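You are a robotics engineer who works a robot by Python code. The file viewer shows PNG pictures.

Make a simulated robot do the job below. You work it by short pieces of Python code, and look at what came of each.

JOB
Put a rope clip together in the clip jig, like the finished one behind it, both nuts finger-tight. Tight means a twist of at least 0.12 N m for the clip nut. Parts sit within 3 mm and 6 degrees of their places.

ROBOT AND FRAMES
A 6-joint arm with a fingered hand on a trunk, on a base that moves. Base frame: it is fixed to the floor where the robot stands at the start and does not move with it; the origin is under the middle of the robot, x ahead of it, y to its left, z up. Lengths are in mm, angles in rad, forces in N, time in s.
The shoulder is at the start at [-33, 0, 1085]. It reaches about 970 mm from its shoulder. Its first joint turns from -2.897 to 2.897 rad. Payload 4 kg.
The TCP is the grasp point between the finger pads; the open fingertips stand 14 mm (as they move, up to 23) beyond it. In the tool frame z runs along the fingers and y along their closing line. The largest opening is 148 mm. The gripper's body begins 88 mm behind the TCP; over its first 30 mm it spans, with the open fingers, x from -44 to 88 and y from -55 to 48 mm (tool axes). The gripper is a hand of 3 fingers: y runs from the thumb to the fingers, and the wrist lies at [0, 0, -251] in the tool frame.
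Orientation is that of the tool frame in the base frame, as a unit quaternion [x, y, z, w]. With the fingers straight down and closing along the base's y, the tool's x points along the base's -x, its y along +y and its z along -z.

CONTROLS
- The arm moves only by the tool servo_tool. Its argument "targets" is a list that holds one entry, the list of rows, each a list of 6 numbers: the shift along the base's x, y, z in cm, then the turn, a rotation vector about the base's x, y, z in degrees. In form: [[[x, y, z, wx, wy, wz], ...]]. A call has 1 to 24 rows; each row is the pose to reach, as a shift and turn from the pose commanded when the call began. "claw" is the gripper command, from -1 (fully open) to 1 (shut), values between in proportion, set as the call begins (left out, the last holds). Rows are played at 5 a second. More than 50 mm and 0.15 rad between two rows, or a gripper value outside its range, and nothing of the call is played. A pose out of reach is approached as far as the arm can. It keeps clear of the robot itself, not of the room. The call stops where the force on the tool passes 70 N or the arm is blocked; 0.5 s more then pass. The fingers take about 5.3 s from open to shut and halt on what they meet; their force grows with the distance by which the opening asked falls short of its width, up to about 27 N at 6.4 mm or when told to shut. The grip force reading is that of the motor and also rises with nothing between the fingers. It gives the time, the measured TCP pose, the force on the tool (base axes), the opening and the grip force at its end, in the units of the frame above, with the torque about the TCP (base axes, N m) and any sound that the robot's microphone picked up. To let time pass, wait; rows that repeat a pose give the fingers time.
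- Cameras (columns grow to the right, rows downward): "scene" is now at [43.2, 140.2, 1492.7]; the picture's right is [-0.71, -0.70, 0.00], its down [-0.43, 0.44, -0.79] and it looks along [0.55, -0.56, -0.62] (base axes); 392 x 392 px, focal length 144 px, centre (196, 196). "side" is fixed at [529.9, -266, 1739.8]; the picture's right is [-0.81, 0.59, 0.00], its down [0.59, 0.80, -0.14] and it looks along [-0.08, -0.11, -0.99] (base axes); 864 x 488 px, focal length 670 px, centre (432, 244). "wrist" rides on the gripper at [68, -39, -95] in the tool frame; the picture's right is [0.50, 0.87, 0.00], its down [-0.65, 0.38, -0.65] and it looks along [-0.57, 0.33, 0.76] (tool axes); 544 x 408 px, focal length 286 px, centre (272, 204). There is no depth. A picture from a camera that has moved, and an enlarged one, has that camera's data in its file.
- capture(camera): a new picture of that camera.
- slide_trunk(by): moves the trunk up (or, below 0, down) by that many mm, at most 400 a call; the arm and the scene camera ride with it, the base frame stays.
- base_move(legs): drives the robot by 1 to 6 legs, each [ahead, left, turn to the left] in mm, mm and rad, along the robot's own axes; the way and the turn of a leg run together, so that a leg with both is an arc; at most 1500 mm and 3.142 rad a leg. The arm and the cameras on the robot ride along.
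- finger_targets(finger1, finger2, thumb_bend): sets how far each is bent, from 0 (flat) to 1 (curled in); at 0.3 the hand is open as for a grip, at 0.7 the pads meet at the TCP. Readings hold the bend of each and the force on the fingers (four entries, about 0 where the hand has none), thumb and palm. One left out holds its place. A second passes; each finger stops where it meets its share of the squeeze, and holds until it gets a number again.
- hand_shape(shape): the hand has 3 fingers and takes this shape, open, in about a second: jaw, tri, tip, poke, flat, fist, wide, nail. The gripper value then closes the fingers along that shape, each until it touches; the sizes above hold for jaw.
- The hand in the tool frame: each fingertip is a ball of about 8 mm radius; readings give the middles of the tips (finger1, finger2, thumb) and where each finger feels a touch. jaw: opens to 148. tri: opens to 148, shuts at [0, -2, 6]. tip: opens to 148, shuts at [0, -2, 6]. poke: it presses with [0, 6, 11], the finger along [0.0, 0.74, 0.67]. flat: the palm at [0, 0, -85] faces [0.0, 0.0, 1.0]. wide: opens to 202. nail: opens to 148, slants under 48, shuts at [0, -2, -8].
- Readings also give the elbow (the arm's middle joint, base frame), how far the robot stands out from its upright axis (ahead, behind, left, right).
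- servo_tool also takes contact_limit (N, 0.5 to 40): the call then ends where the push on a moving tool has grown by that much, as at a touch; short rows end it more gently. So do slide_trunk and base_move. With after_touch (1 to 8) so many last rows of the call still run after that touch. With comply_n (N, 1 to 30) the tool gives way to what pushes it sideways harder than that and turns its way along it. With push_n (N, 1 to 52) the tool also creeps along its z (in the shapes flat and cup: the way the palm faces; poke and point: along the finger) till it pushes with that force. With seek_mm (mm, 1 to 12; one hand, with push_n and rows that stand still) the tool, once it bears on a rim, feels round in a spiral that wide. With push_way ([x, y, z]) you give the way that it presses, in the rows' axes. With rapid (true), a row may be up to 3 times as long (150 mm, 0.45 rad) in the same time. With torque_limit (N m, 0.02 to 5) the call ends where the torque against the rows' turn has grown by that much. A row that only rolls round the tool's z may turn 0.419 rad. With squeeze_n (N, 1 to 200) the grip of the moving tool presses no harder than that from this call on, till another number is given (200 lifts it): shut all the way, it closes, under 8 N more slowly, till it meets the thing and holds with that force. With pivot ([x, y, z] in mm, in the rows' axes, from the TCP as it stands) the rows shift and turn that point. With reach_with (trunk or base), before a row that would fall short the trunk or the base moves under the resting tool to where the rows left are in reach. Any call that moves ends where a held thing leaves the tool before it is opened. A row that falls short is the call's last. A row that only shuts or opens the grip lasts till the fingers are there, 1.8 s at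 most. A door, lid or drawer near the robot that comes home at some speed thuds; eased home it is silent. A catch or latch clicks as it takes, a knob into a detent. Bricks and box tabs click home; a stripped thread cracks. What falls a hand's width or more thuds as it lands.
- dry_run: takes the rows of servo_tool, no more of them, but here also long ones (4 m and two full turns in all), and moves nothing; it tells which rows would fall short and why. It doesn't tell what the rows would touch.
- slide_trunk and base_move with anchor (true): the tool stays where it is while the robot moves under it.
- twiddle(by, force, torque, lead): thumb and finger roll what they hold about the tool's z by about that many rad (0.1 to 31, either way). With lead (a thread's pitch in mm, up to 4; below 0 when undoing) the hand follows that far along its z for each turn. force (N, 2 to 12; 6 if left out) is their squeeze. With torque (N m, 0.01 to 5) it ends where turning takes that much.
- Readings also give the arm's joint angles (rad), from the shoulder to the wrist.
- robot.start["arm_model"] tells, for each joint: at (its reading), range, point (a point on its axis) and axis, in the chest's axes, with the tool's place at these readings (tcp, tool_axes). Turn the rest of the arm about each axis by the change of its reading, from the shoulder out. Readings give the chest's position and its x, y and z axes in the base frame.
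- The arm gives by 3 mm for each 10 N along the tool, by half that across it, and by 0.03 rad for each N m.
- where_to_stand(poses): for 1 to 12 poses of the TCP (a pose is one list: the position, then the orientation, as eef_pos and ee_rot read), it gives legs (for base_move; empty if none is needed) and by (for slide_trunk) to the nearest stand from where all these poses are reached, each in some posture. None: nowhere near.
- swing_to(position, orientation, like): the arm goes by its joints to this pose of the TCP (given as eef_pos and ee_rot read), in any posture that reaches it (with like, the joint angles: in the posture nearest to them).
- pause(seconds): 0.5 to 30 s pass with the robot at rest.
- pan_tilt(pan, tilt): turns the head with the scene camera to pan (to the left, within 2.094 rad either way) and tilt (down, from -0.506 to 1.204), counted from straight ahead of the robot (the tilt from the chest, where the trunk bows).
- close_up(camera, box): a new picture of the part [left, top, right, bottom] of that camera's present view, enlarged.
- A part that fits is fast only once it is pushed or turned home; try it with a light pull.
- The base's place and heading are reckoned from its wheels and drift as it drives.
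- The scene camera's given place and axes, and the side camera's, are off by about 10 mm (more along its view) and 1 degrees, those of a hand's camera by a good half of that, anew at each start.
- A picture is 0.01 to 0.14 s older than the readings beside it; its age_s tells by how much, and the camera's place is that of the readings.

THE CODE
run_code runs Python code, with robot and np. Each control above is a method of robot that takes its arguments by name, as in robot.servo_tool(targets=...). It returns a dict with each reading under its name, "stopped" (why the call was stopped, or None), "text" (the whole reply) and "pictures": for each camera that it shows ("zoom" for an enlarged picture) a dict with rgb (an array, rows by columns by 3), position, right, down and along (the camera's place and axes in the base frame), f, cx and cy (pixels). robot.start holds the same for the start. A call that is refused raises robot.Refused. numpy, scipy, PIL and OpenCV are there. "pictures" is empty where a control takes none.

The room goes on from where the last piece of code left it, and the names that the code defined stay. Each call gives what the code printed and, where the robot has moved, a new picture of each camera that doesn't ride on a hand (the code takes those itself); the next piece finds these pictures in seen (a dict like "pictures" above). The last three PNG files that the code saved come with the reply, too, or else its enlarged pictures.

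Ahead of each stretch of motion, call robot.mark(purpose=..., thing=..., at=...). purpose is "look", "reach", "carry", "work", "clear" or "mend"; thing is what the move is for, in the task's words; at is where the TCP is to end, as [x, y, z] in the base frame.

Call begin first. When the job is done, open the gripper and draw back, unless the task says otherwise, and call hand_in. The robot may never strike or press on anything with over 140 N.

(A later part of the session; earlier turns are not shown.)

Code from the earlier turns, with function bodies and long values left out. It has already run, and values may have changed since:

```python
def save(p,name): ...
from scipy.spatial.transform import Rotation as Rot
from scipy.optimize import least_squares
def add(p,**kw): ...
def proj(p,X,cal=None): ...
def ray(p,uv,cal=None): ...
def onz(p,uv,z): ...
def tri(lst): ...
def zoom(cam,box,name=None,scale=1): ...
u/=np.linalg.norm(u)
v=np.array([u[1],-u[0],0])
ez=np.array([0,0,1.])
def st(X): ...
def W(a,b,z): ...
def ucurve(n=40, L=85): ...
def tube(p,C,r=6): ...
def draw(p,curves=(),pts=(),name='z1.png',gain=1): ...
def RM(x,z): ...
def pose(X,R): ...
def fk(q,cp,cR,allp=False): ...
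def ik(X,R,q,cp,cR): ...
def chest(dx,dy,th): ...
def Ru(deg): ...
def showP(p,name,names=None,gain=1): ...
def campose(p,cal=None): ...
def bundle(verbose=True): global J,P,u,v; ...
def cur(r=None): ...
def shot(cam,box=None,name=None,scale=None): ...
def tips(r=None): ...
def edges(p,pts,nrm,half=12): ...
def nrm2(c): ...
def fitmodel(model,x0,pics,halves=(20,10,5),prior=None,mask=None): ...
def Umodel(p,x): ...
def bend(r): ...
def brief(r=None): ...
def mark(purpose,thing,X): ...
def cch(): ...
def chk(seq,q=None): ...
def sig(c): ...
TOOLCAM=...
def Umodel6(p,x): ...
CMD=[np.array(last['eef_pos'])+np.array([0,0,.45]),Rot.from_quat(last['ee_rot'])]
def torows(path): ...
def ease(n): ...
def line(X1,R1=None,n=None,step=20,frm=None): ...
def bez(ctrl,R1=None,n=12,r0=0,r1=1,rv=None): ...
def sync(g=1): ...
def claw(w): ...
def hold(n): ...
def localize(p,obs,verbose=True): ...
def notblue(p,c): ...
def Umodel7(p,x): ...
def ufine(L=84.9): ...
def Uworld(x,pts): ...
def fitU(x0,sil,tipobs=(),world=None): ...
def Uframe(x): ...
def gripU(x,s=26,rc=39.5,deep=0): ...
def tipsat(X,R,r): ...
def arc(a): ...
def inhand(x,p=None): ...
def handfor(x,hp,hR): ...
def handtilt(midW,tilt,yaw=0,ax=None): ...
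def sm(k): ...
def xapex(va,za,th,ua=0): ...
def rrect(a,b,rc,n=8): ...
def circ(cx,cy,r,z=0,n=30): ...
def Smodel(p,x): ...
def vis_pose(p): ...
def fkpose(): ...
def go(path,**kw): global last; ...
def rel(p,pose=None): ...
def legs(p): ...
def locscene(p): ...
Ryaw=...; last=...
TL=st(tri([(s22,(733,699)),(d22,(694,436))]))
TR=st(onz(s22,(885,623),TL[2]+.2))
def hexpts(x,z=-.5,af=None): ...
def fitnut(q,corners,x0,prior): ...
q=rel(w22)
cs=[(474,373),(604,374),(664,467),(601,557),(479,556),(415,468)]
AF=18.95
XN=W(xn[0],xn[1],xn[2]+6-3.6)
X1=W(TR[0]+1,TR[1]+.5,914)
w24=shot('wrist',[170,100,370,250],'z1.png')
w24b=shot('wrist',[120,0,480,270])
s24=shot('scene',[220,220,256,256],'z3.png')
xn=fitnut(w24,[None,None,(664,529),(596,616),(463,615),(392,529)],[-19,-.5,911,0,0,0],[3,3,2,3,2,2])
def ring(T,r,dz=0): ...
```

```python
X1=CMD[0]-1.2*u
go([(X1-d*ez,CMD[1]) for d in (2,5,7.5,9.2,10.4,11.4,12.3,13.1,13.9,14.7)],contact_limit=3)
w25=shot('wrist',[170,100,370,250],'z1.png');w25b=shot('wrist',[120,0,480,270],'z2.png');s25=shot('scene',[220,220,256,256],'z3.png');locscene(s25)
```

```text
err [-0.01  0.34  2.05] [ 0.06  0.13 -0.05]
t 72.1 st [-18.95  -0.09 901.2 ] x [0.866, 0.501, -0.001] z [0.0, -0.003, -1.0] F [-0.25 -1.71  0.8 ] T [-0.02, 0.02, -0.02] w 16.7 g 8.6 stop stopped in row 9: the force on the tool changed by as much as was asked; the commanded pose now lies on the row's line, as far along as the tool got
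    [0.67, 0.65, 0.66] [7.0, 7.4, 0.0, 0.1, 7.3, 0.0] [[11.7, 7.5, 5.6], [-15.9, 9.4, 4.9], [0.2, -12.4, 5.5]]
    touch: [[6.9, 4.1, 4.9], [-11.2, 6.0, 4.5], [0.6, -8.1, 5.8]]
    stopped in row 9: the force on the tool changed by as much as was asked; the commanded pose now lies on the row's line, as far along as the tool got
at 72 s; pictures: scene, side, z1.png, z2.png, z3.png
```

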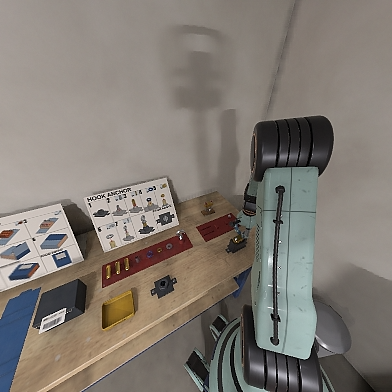

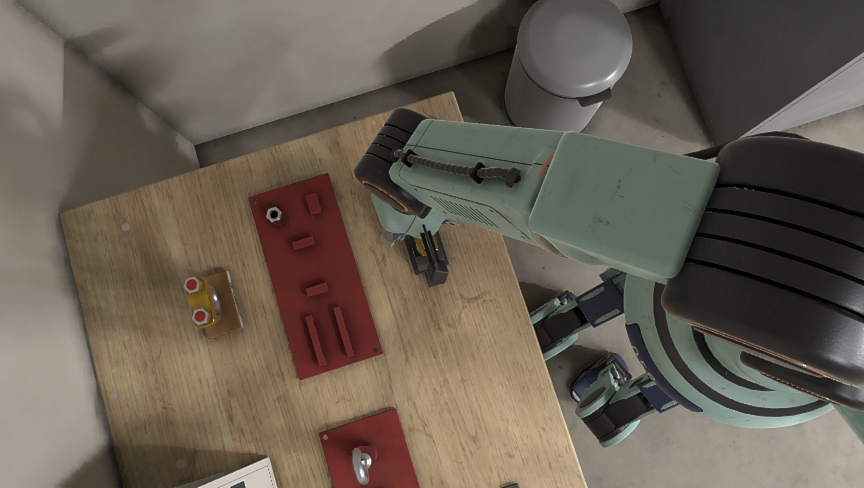

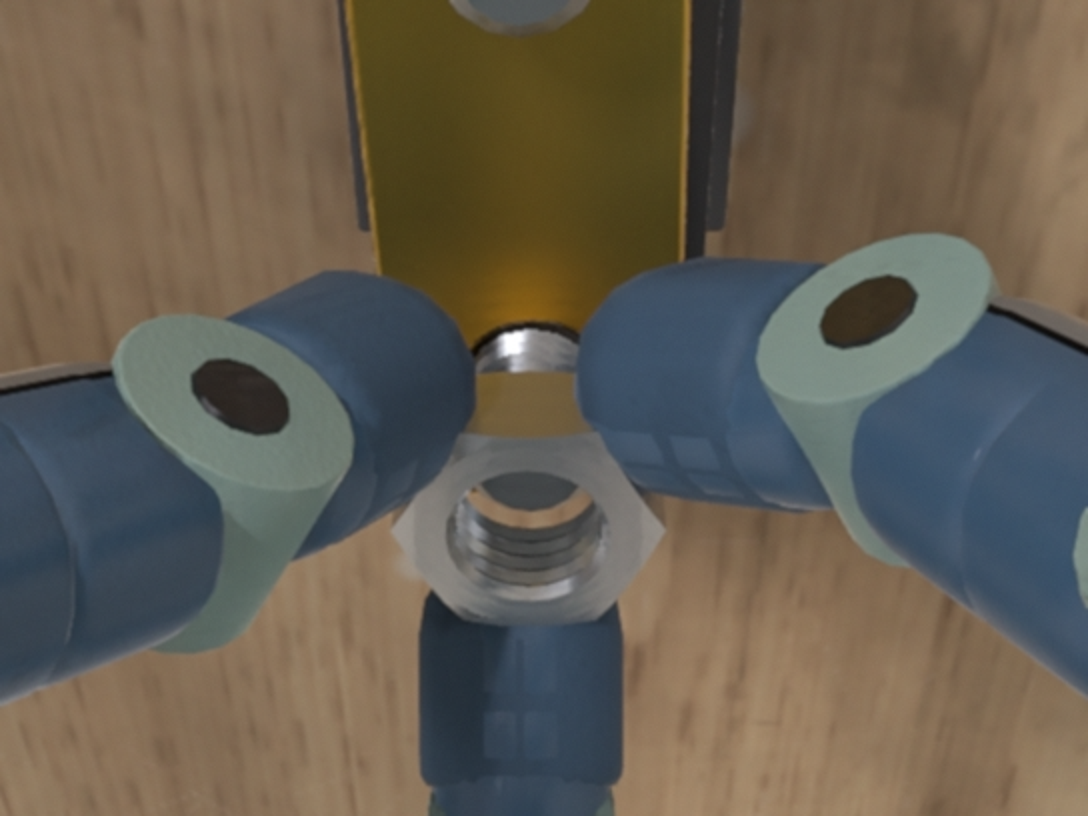

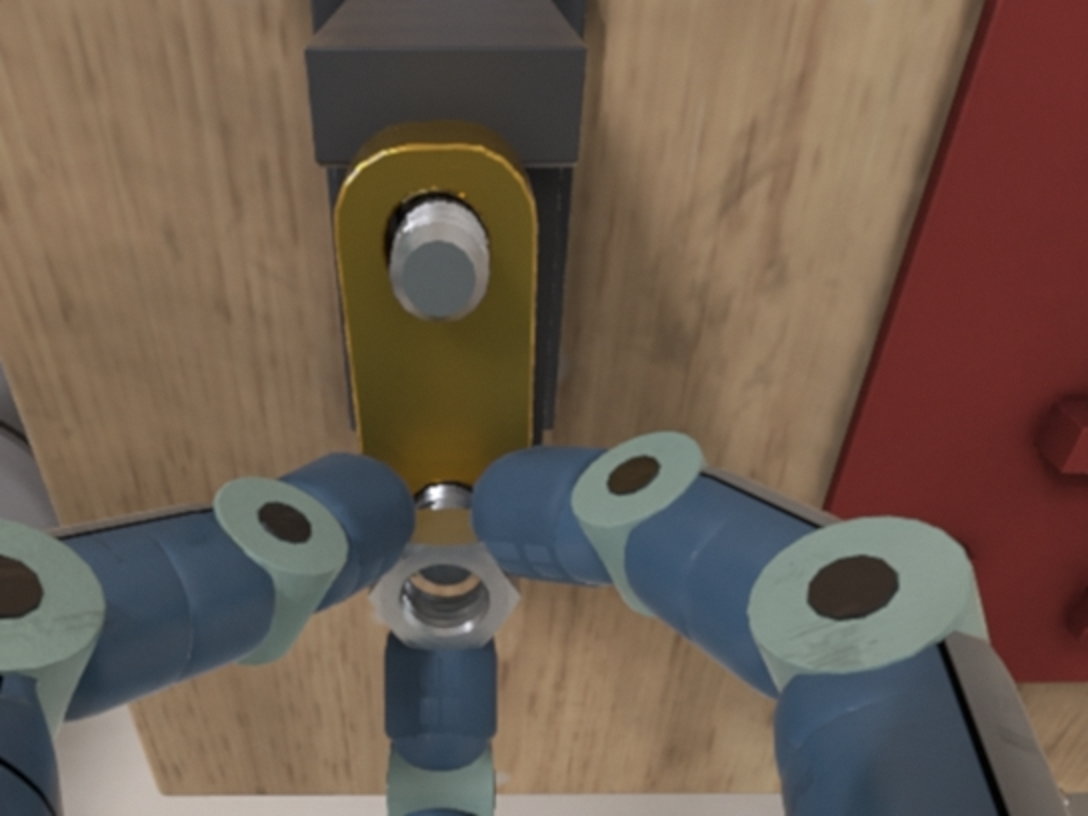

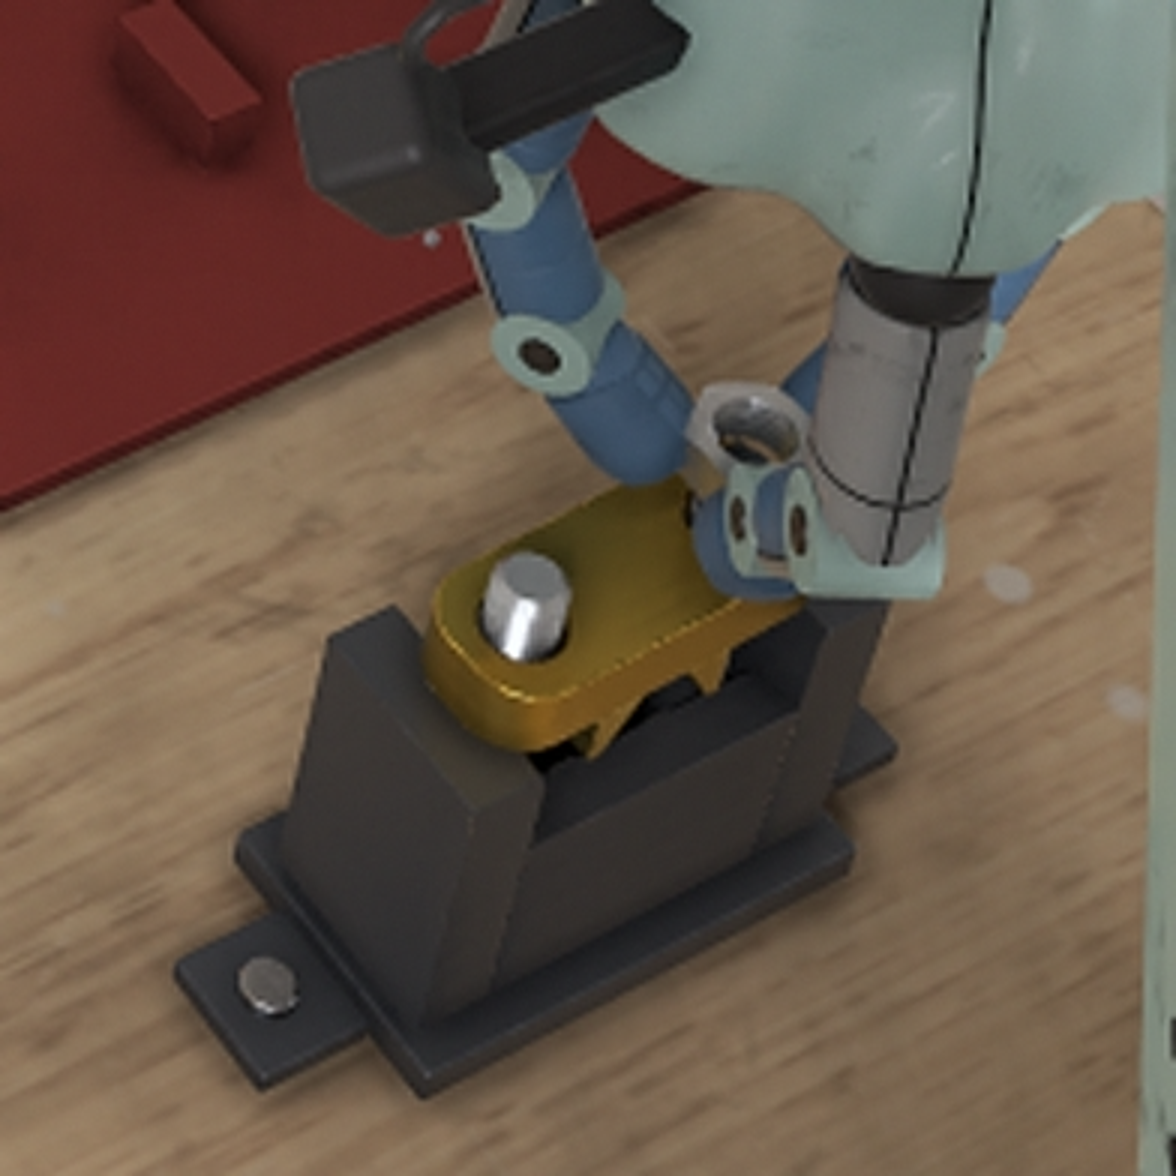

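```python
w25c=shot('wrist',[222,150,312,218],'z1.png')
q=rel(w25);qb=rel(w25b);qc=rel(w25c)
xn=fitnut(q,[None,None,(665,530),(596,621),(463,620),(392,530)],list(st(CMD[0])+[-3,0,-2.5])+[0,0,0],[3,3,2,3,3,3])
print('in tool',CMD[1].inv().apply(W(*xn[:3])-CMD[0]))
for dz in (-8.5,-9.5,-10.5):
    z=xn[2]+dz;print(dz,'tip far edge',st(onz(q,(530,510),z)),'bore far edge',st(onz(q,(530,529),z)),'L tip',st(onz(qb,(439,276),z)),'L tip r',np.linalg.norm(onz(qb,(402,276),z)-onz(qb,(475,276),z))/2,'near bottom edge',st(onz(q,(528,372),z)))
print('scene: nut',[st(onz(s25,(753,428),z)) for z in (899,900,901)],'L tip',st(onz(s25,(531,575),890.6)))
```

```text
nut [-22.57   0.5  898.41   0.13   0.33   1.95] res [ 0.43  0.21 -0.68 -0.37  0.7   0.18 -0.45 -0.04]
in tool [-2.83  2.33  2.79]
-8.5 tip far edge [-26.91   0.52 889.91] bore far edge [-29.     0.49 889.91] L tip [ 19.98   0.25 889.91] L tip r 4.327913141972175 near bottom edge [-12.88   0.51 889.91]
-9.5 tip far edge [-27.7    0.5  888.91] bore far edge [-29.82   0.48 888.91] L tip [ 19.64   0.24 888.91] L tip r 4.369457510229932 near bottom edge [-13.54   0.5  888.91]
-10.5 tip far edge [-28.5    0.49 887.91] bore far edge [-30.63   0.46 887.91] L tip [ 19.29   0.22 887.91] L tip r 4.4110018784876885 near bottom edge [-14.2    0.48 887.91]
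scene: nut [array([-20.86,   0.62, 899.  ]), array([-20.14,   0.1 , 900.  ]), array([-19.43,  -0.41, 901.  ])] L tip [ 22.1   -0.63 890.6 ]
at 72 s; pictures: z1.png
```

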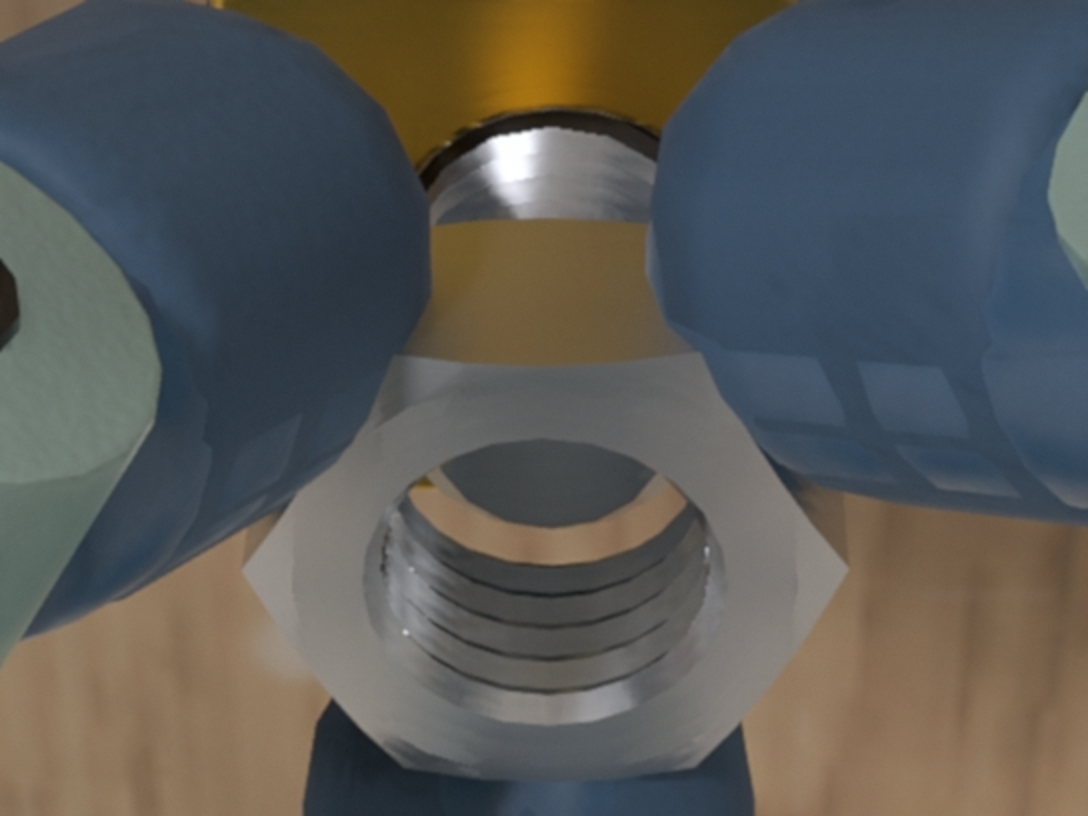

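```python
print(last['joint angles'])
def turn(deg,c,n,dz=0):
    X0,R0=CMD;C=X0+R0.apply(c);out=[]
    for t in np.arange(1,n+1)/n:
        R=Rot.from_rotvec([0,0,-np.radians(deg)*t])*R0;out.append((C-R.apply(c)+dz*t*ez,R))
    return out
mark('work','first clip nut',CMD[0])
go(turn(180,[-2.5,2.3,0],22),push_n=3,torque_limit=0.15)
w26=shot('wrist',[170,100,370,250],'z1.png');w26c=shot('wrist',[222,150,312,218],'z2.png');s26=shot('scene',[220,220,256,256],'z3.png');locscene(s26)
```

```text
[1.011, 0.342, 0.0, 2.077, 0.225, 0.651, -0.344]
err [1.44 0.67 0.4 ] [ 0.26 -0.03 -0.25]
t 77.0 st [-24.14   2.05 901.6 ] x [-0.863, -0.505, -0.004] z [0.004, 0.002, -1.0] F [-1.26 -0.63  3.5 ] T [0.01, 0.03, 0.01] w 16.3 g 7.8 stop None
    [0.67, 0.65, 0.66] [6.9, 6.7, 0.0, 0.0, 7.6, 0.1] [[12.8, 7.1, 5.9], [-15.9, 9.4, 4.9], [0.2, -12.4, 5.5]]
    touch: [[7.9, 4.1, 6.7], [-11.4, 6.8, 5.1], [-0.1, -8.1, 4.6]]
at 77 s; pictures: scene, side, z1.png, z2.png, z3.png
```

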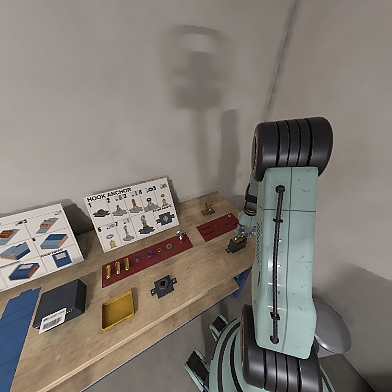

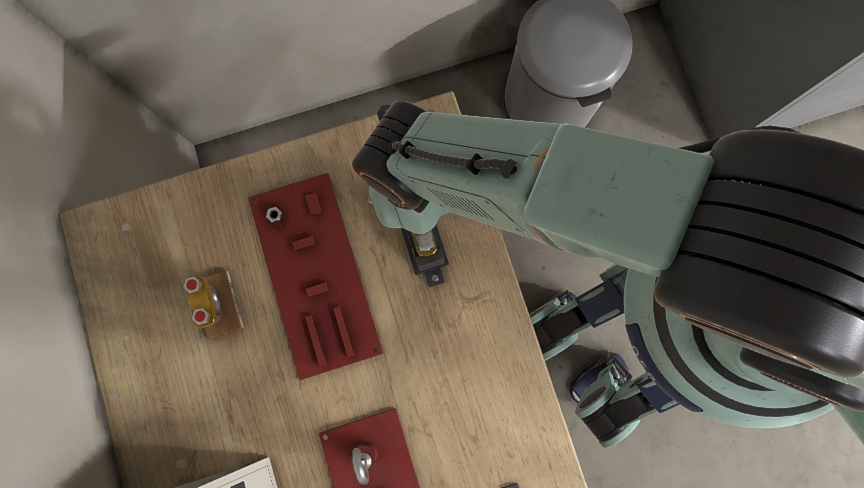

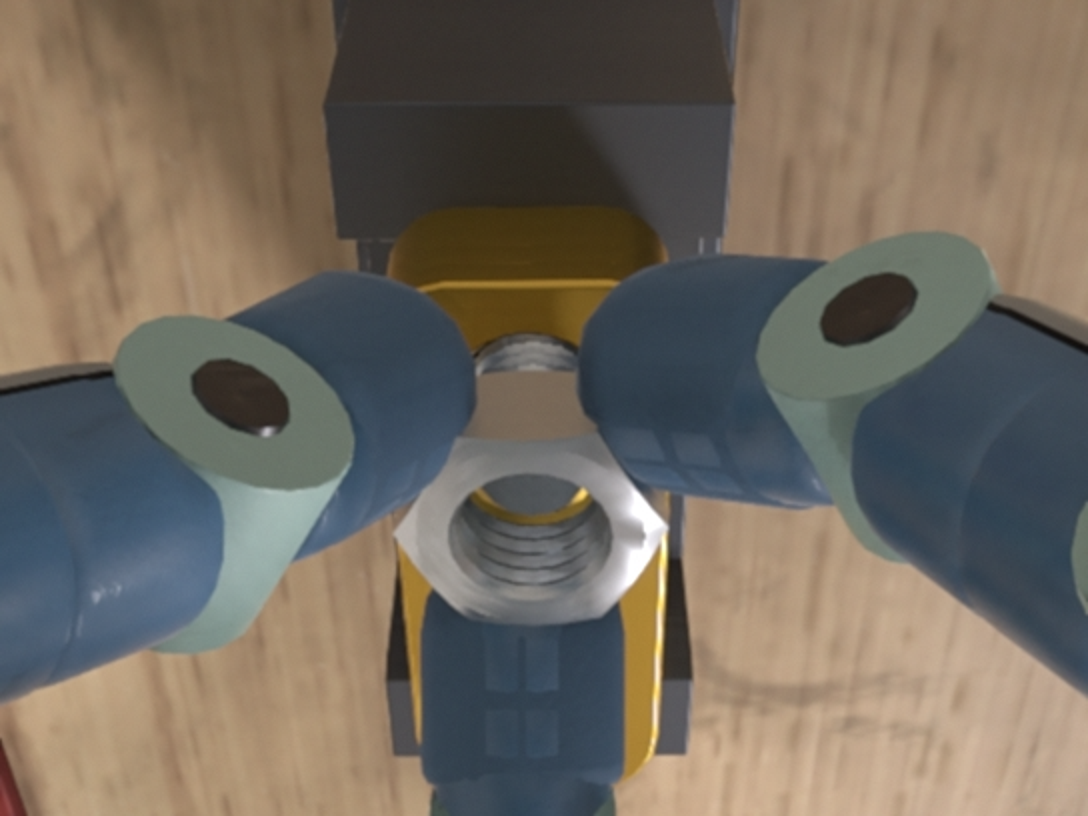

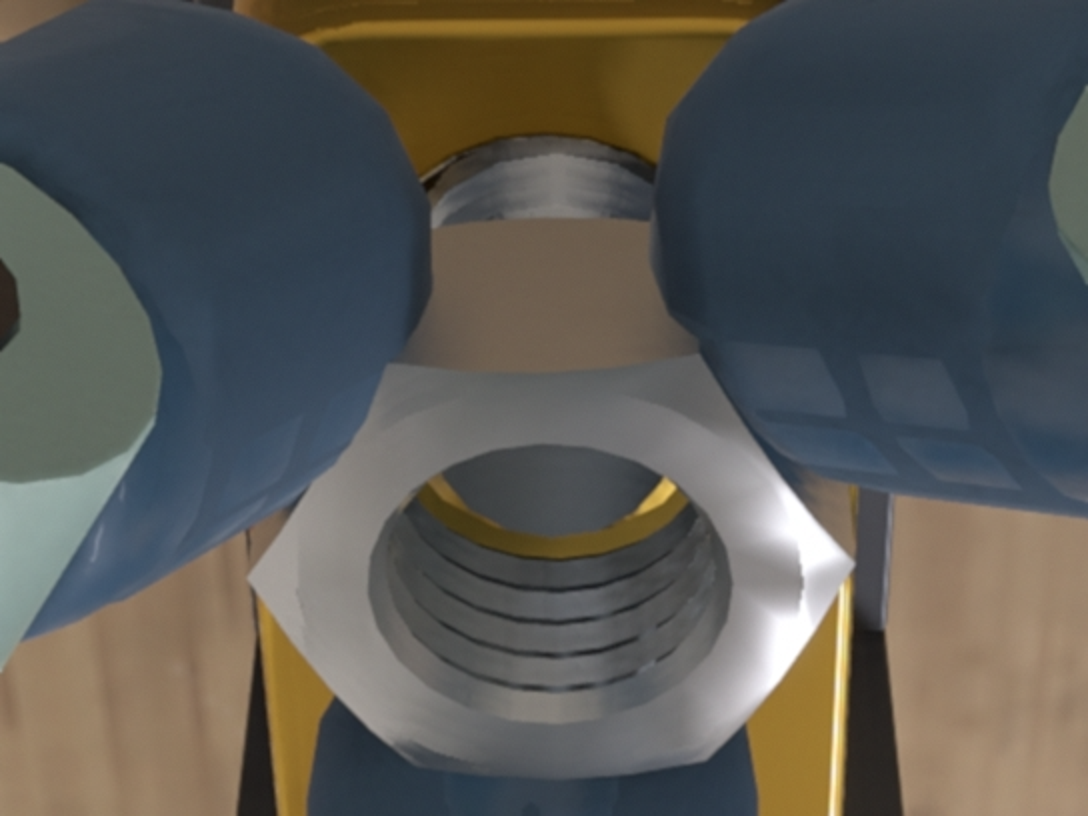

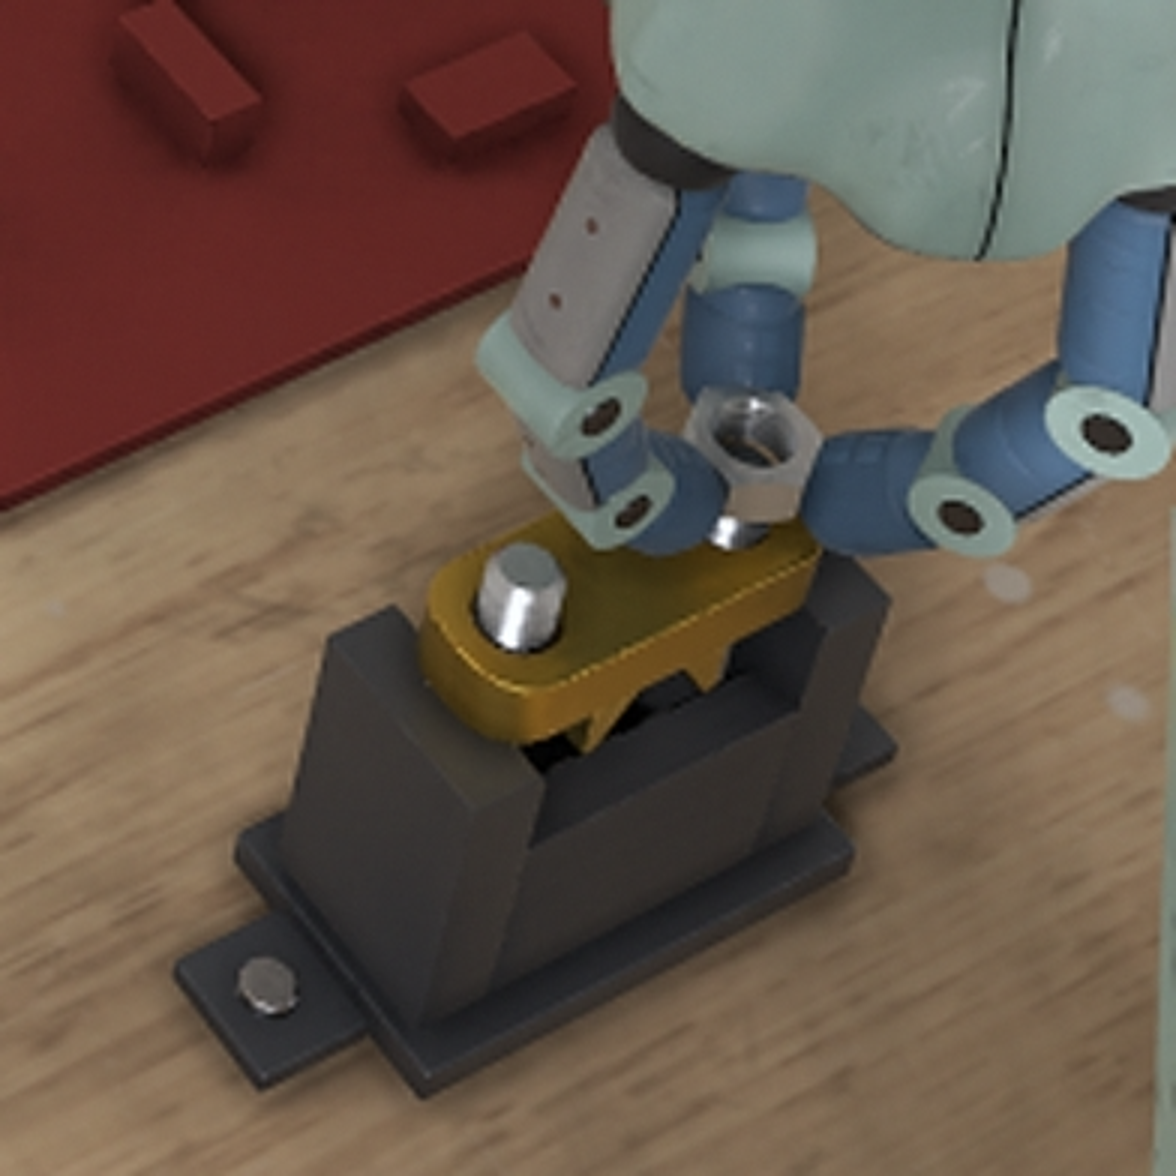

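```python
C=CMD[0]+CMD[1].apply([-2.4,2.2,0])+.5*ez;R1=Rot.from_rotvec([0,0,np.radians(60)])*CMD[1]
X0,R0=CMD
path=hold(2)+[(X0+(C-X0)*min(1,(i+1)/3),Rot.from_rotvec([0,0,np.radians(a)])*R0) for i,a in enumerate([2,8,16,24.3,32.6,41,49,56,60])]
go(path,claw=claw(30))
w27=shot('wrist',[170,100,370,250],'z1.png');w27c=shot('wrist',[222,150,312,218],'z2.png');s27=shot('scene',[220,220,256,256],'z3.png');locscene(s27)
```

```text
err [-0.49 -1.05 -1.81] [ 0.01 -0.13  0.53]
t 80.2 st [-21.45   0.32 900.3 ] x [-0.864, 0.503, -0.004] z [0.004, -0.0, -1.0] F [-1.04  0.03  0.1 ] T [0.0, -0.02, -0.03] w 30.2 g 0.0 stop None
    [0.62, 0.62, 0.62] [0.0, 0.0, 0.1, 0.0, 0.0, 0.1] [[19.4, 11.3, 6.2], [-20.8, 12.2, 5.5], [0.4, -23.6, 6.0]]
at 80 s; pictures: scene, side, z1.png, z2.png, z3.png
```

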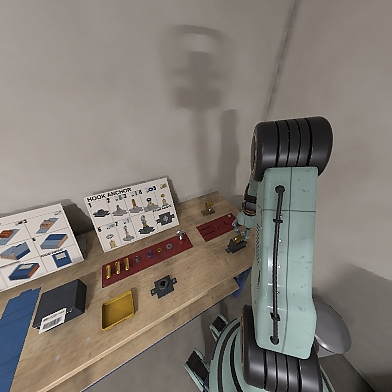

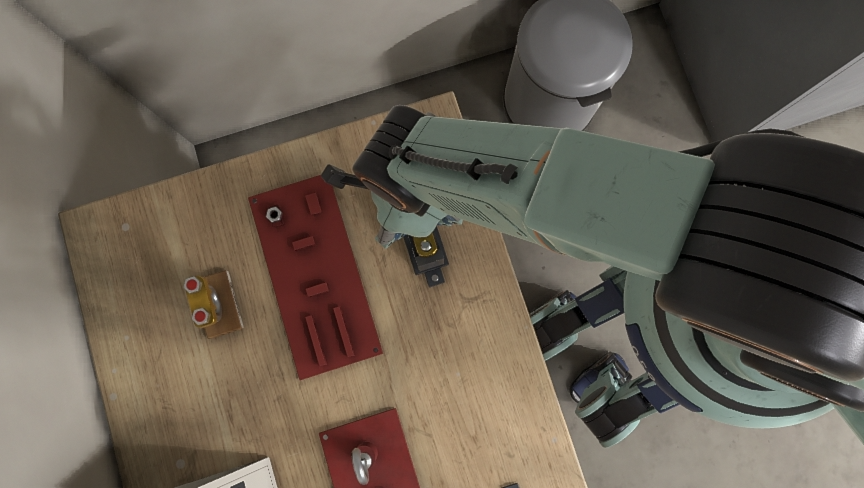

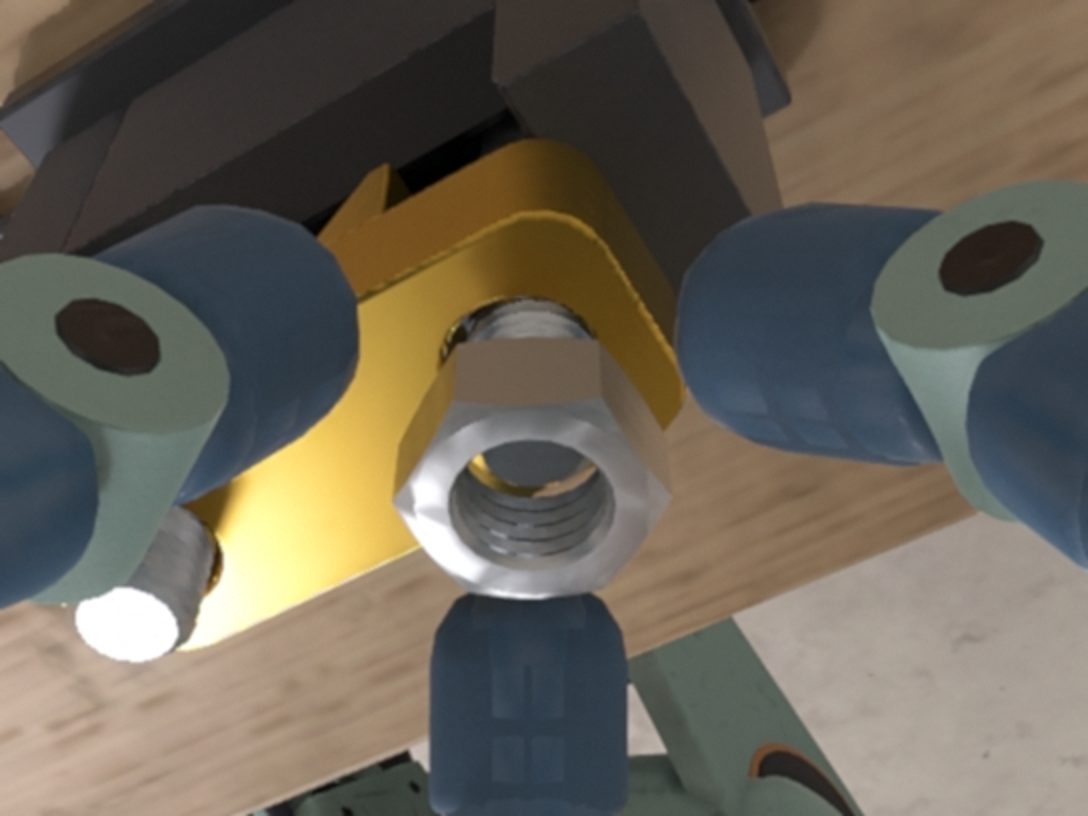

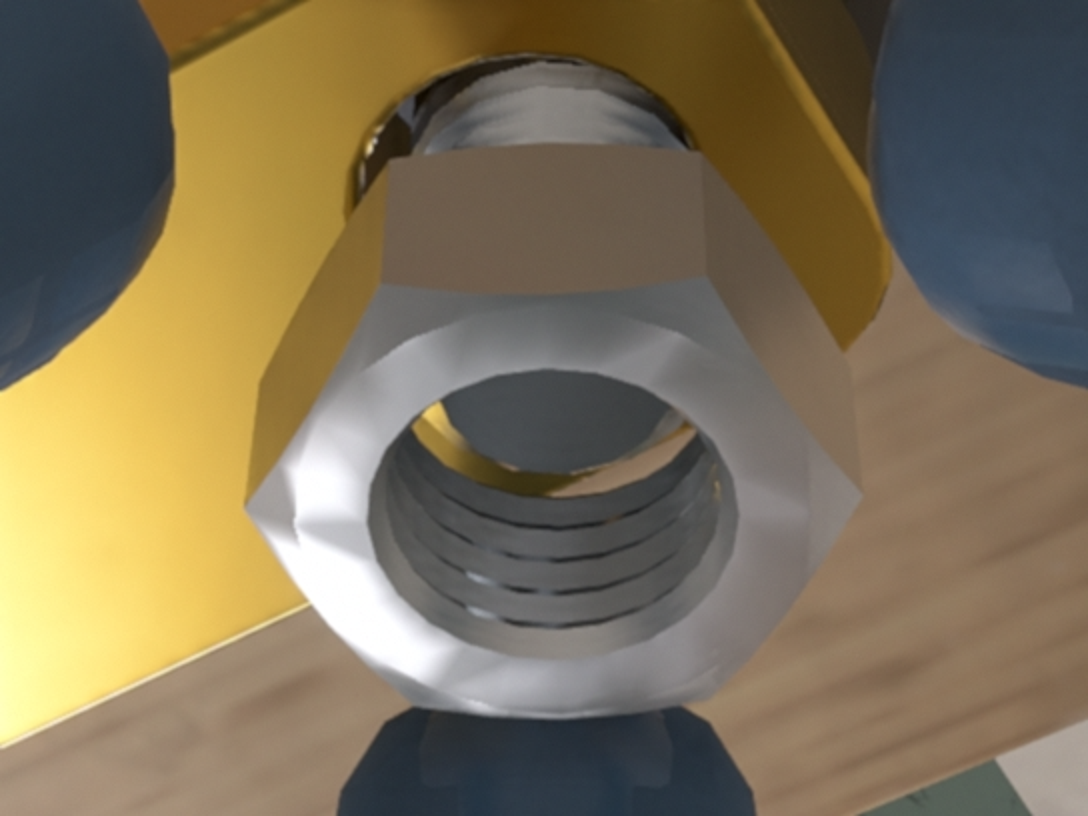

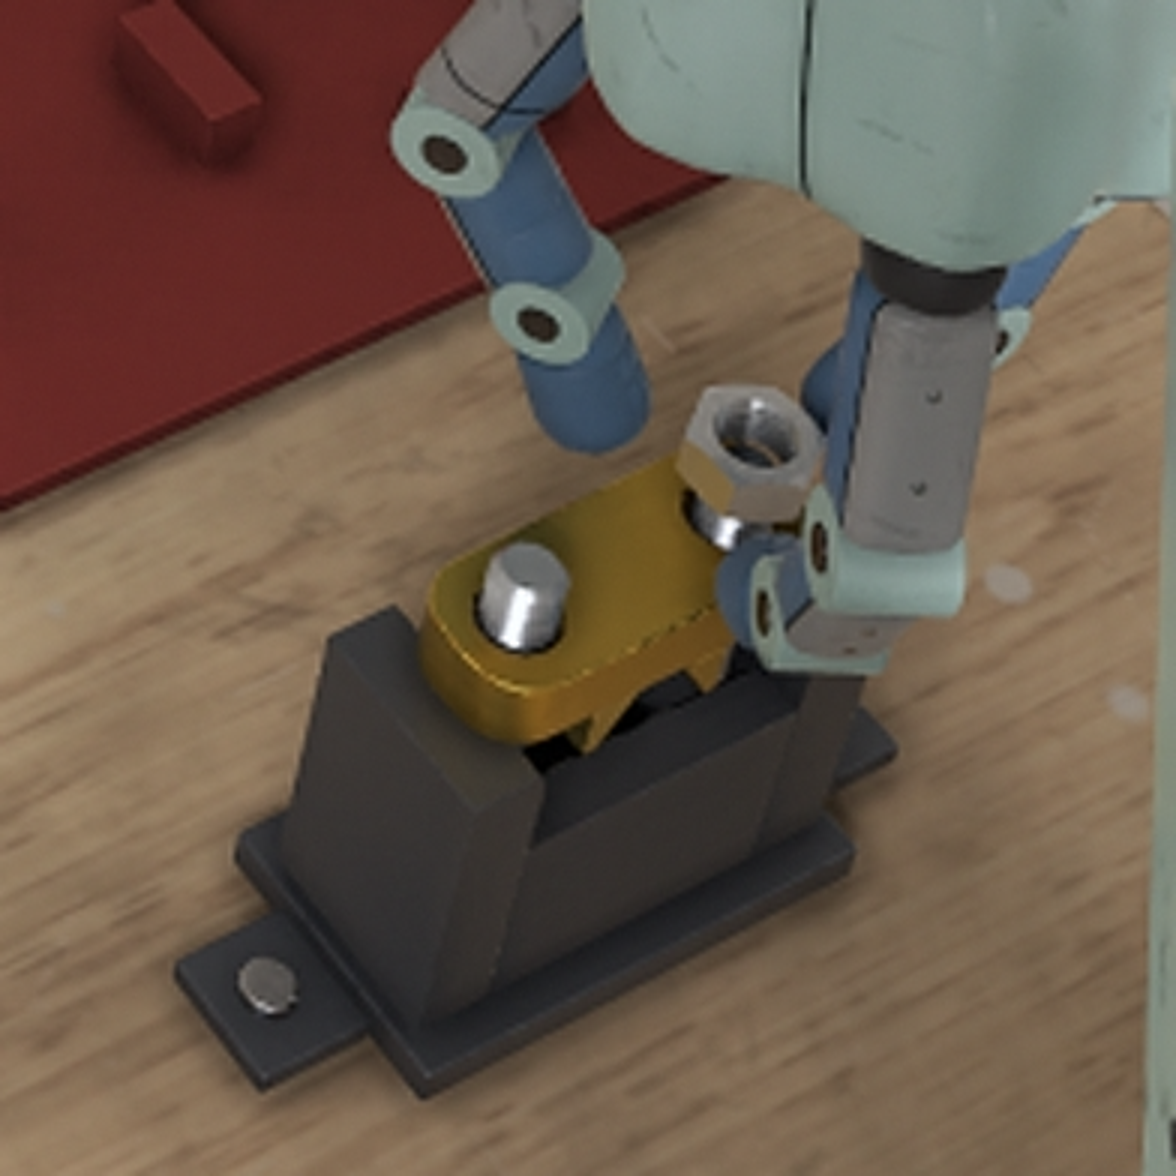

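```python
def nut_in_tool(p,cs):
    q=dict(TOOLCAM);q.update(f=p['f'],cx=p['cx'],cy=p['cy']);idx=[i for i,c in enumerate(cs) if c is not None];uv=np.array([cs[i] for i in idx]);r=AF/np.sqrt(3)
    def pts(x): return np.array([(x[0]+r*np.cos(a),x[1]+r*np.sin(a),x[2]+.7) for a in np.radians(x[3]+np.array([-60,0,60,120,180,240]))])
    s=least_squares(lambda x:(proj(q,pts(x))[idx]-uv).ravel(),[0,0,2.,0]);print('nut in tool',s.x,'res',s.fun);return s.x
nt=nut_in_tool(w27c,[(382,285),(708,277),(862,496),(712,697),(412,705),(247,508)])
if np.hypot(*nt[:2])<1.2:
    last=robot.twiddle(by=6.28,force=6,torque=0.15,lead=1.75);brief();print(last['joint angles'])
    w28=shot('wrist',[170,100,370,250],'z1.png');w28c=shot('wrist',[222,150,312,218],'z2.png');s28=shot('scene',[220,220,256,256],'z3.png');locscene(s28)
```

```text
nut in tool [ 0.19  0.96  2.32 -1.26] res [ 0.9  -0.94 -0.37 -0.32  0.52 -1.05 -3.27  1.71  3.27  0.1  -1.08  0.65]
t 101.7 st [-20.69   0.38 899.  ] x [-0.867, 0.498, -0.004] z [0.003, -0.003, -1.0] F [ 0.35  0.41 -0.4 ] T [0.0, 0.02, 0.02] w 23.0 g 0.0 stop None
    [0.64, 0.63, 0.64] [0.0, 0.1, 0.1, 0.0, 0.1, 0.0] [[16.5, 9.8, 6.3], [-16.9, 9.4, 6.1], [0.4, -18.7, 6.2]]
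    mean force: [0.01, 0.41, -0.3]
    fingers rolled: 6.283
    strokes: 3
[1.016, 0.356, 0.0, 2.072, 0.234, 0.646, 1.737]
at 102 s; pictures: scene, side, z1.png, z2.png, z3.png
```

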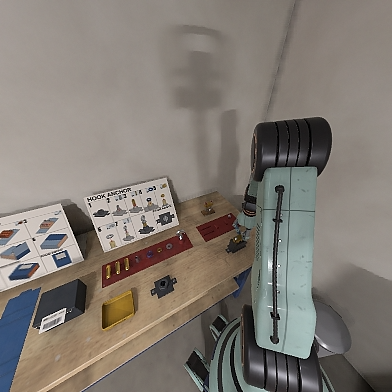

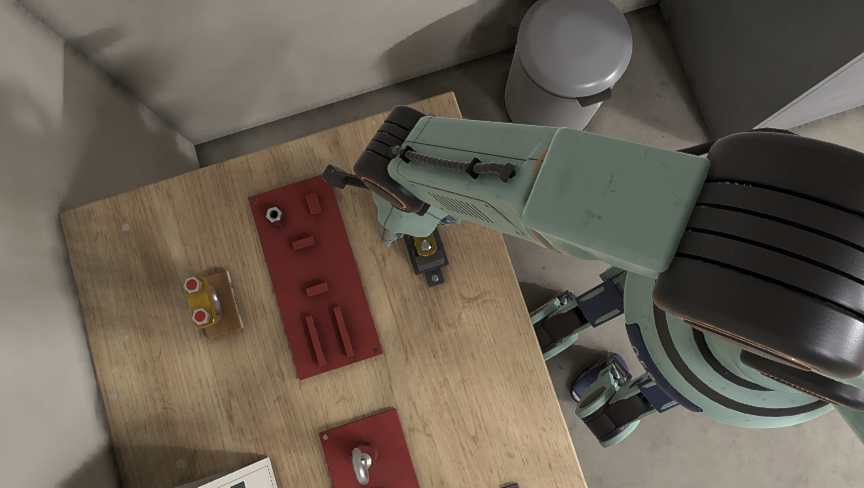

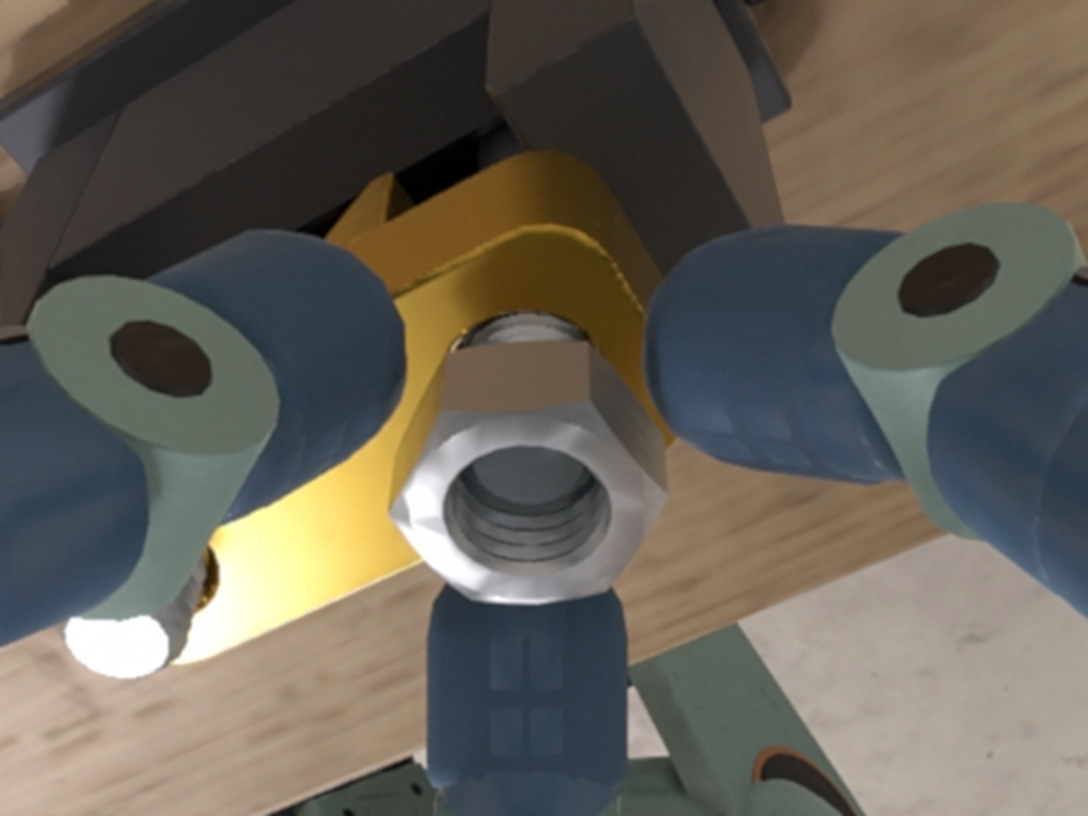

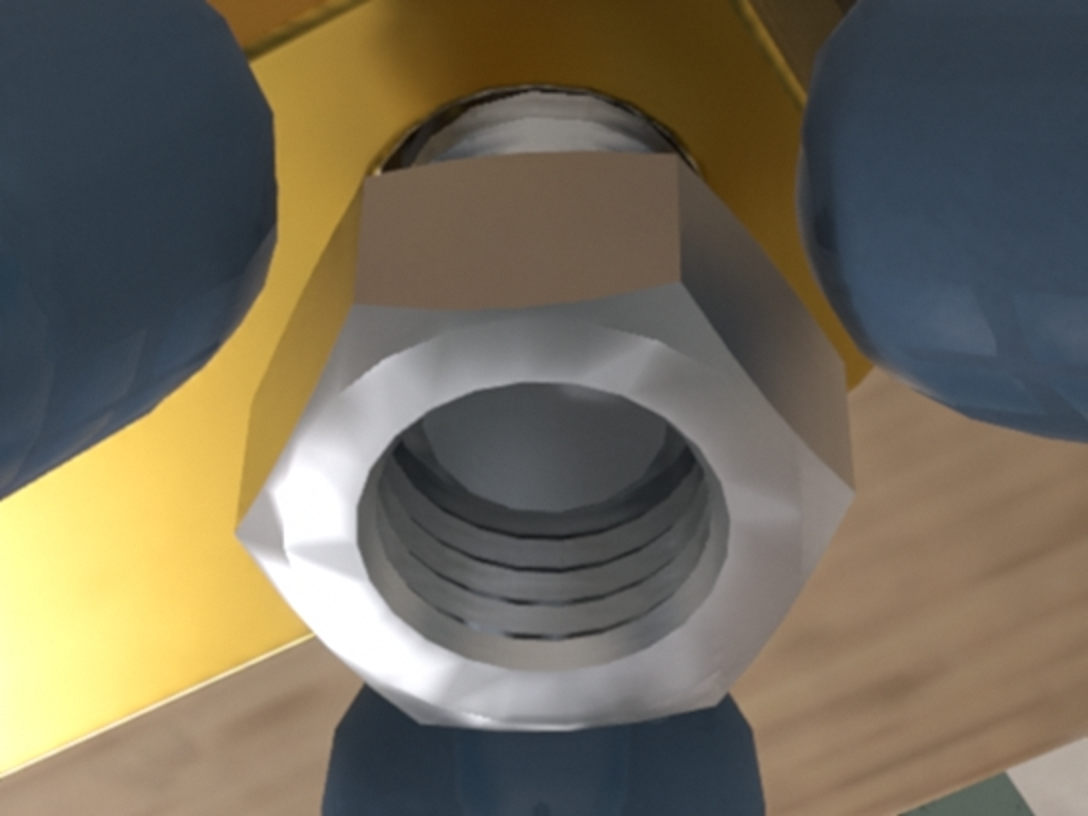

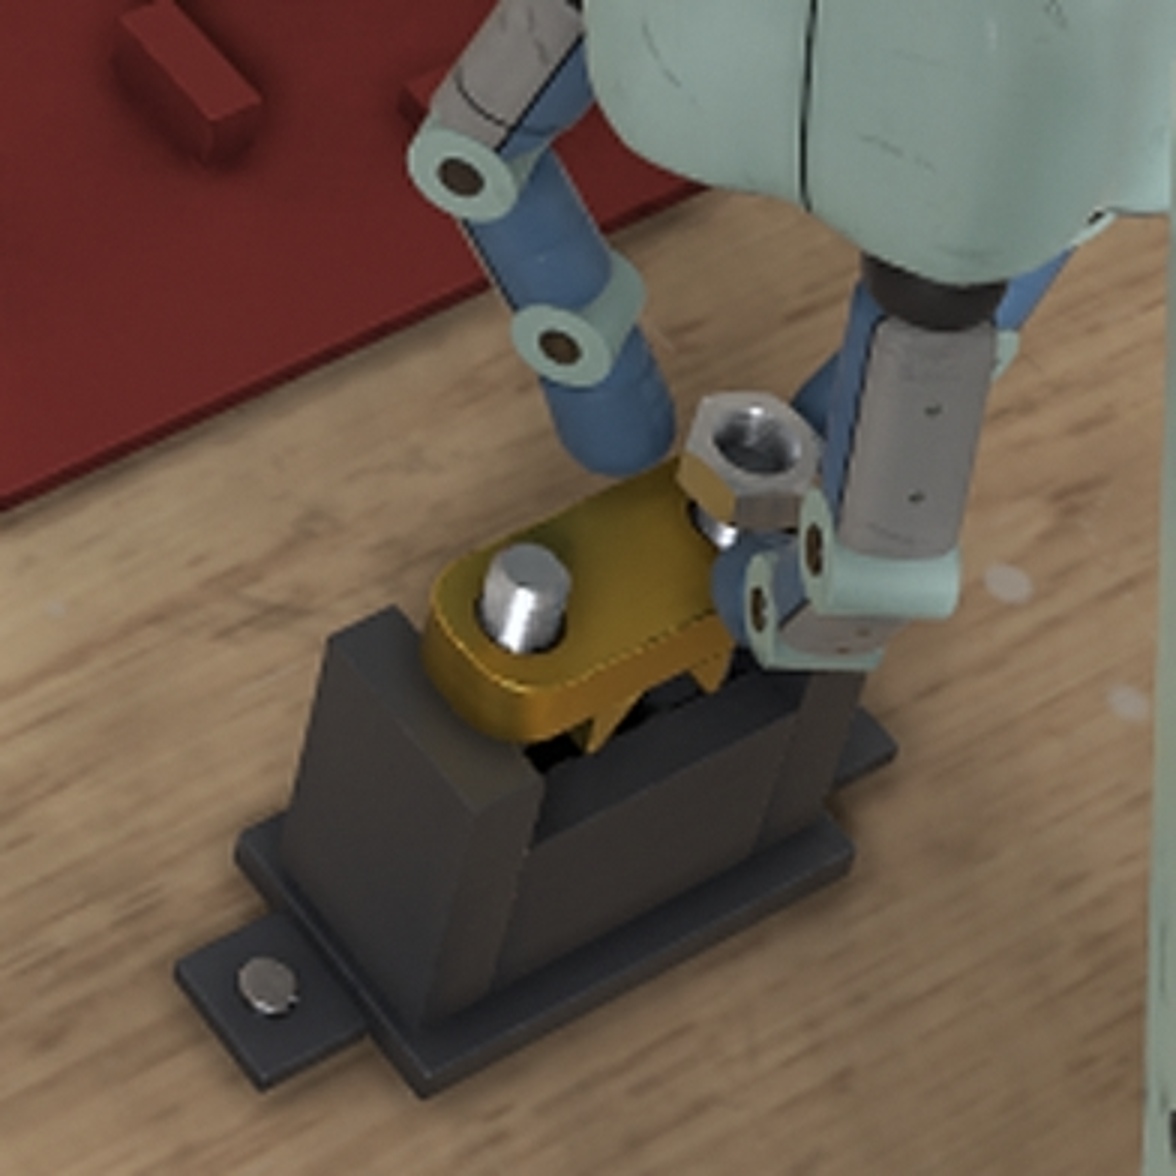

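```python
nt=nut_in_tool(w28c,[(355,304),(682,281),(855,492),(722,701),(423,723),(237,534)])
last=robot.twiddle(by=25.13,force=6,torque=0.15,lead=1.5);brief();print(last['joint angles'])
w29=shot('wrist',[170,100,370,250],'z1.png');w29c=shot('wrist',[222,146,312,214],'z2.png');s29=shot('scene',[220,220,256,256],'z3.png');locscene(s29)
```

```text
nut in tool [ 0.22  0.62  1.42 -4.95] res [ 0.97 -0.06 -0.55 -1.88  1.29 -1.61 -3.89  1.81  0.87  0.43  1.15  1.53]
t 167.2 st [-22.08   1.26 897.  ] x [-0.935, -0.354, 0.003] z [-0.007, 0.01, -1.0] F [-1.01 -1.14  1.2 ] T [-0.01, -0.02, 0.01] w 46.5 g 0.0 stop None
    [0.58, 0.58, 0.58] [0.0, 1.8, 0.1, 0.0, 0.1, 0.0] [[27.5, 16.2, 5.6], [-25.3, 15.8, 5.8], [0.4, -31.3, 5.1]]
    mean force: [-0.36, -0.47, 0.64]
    touch: [-, [-34.2, 15.9, 5.7], -]
    fingers rolled: 16.581
    strokes: 8
[1.016, 0.351, 0.0, 2.084, 0.241, 0.623, 2.616]
at 167 s; pictures: scene, side, z1.png, z2.png, z3.png
```

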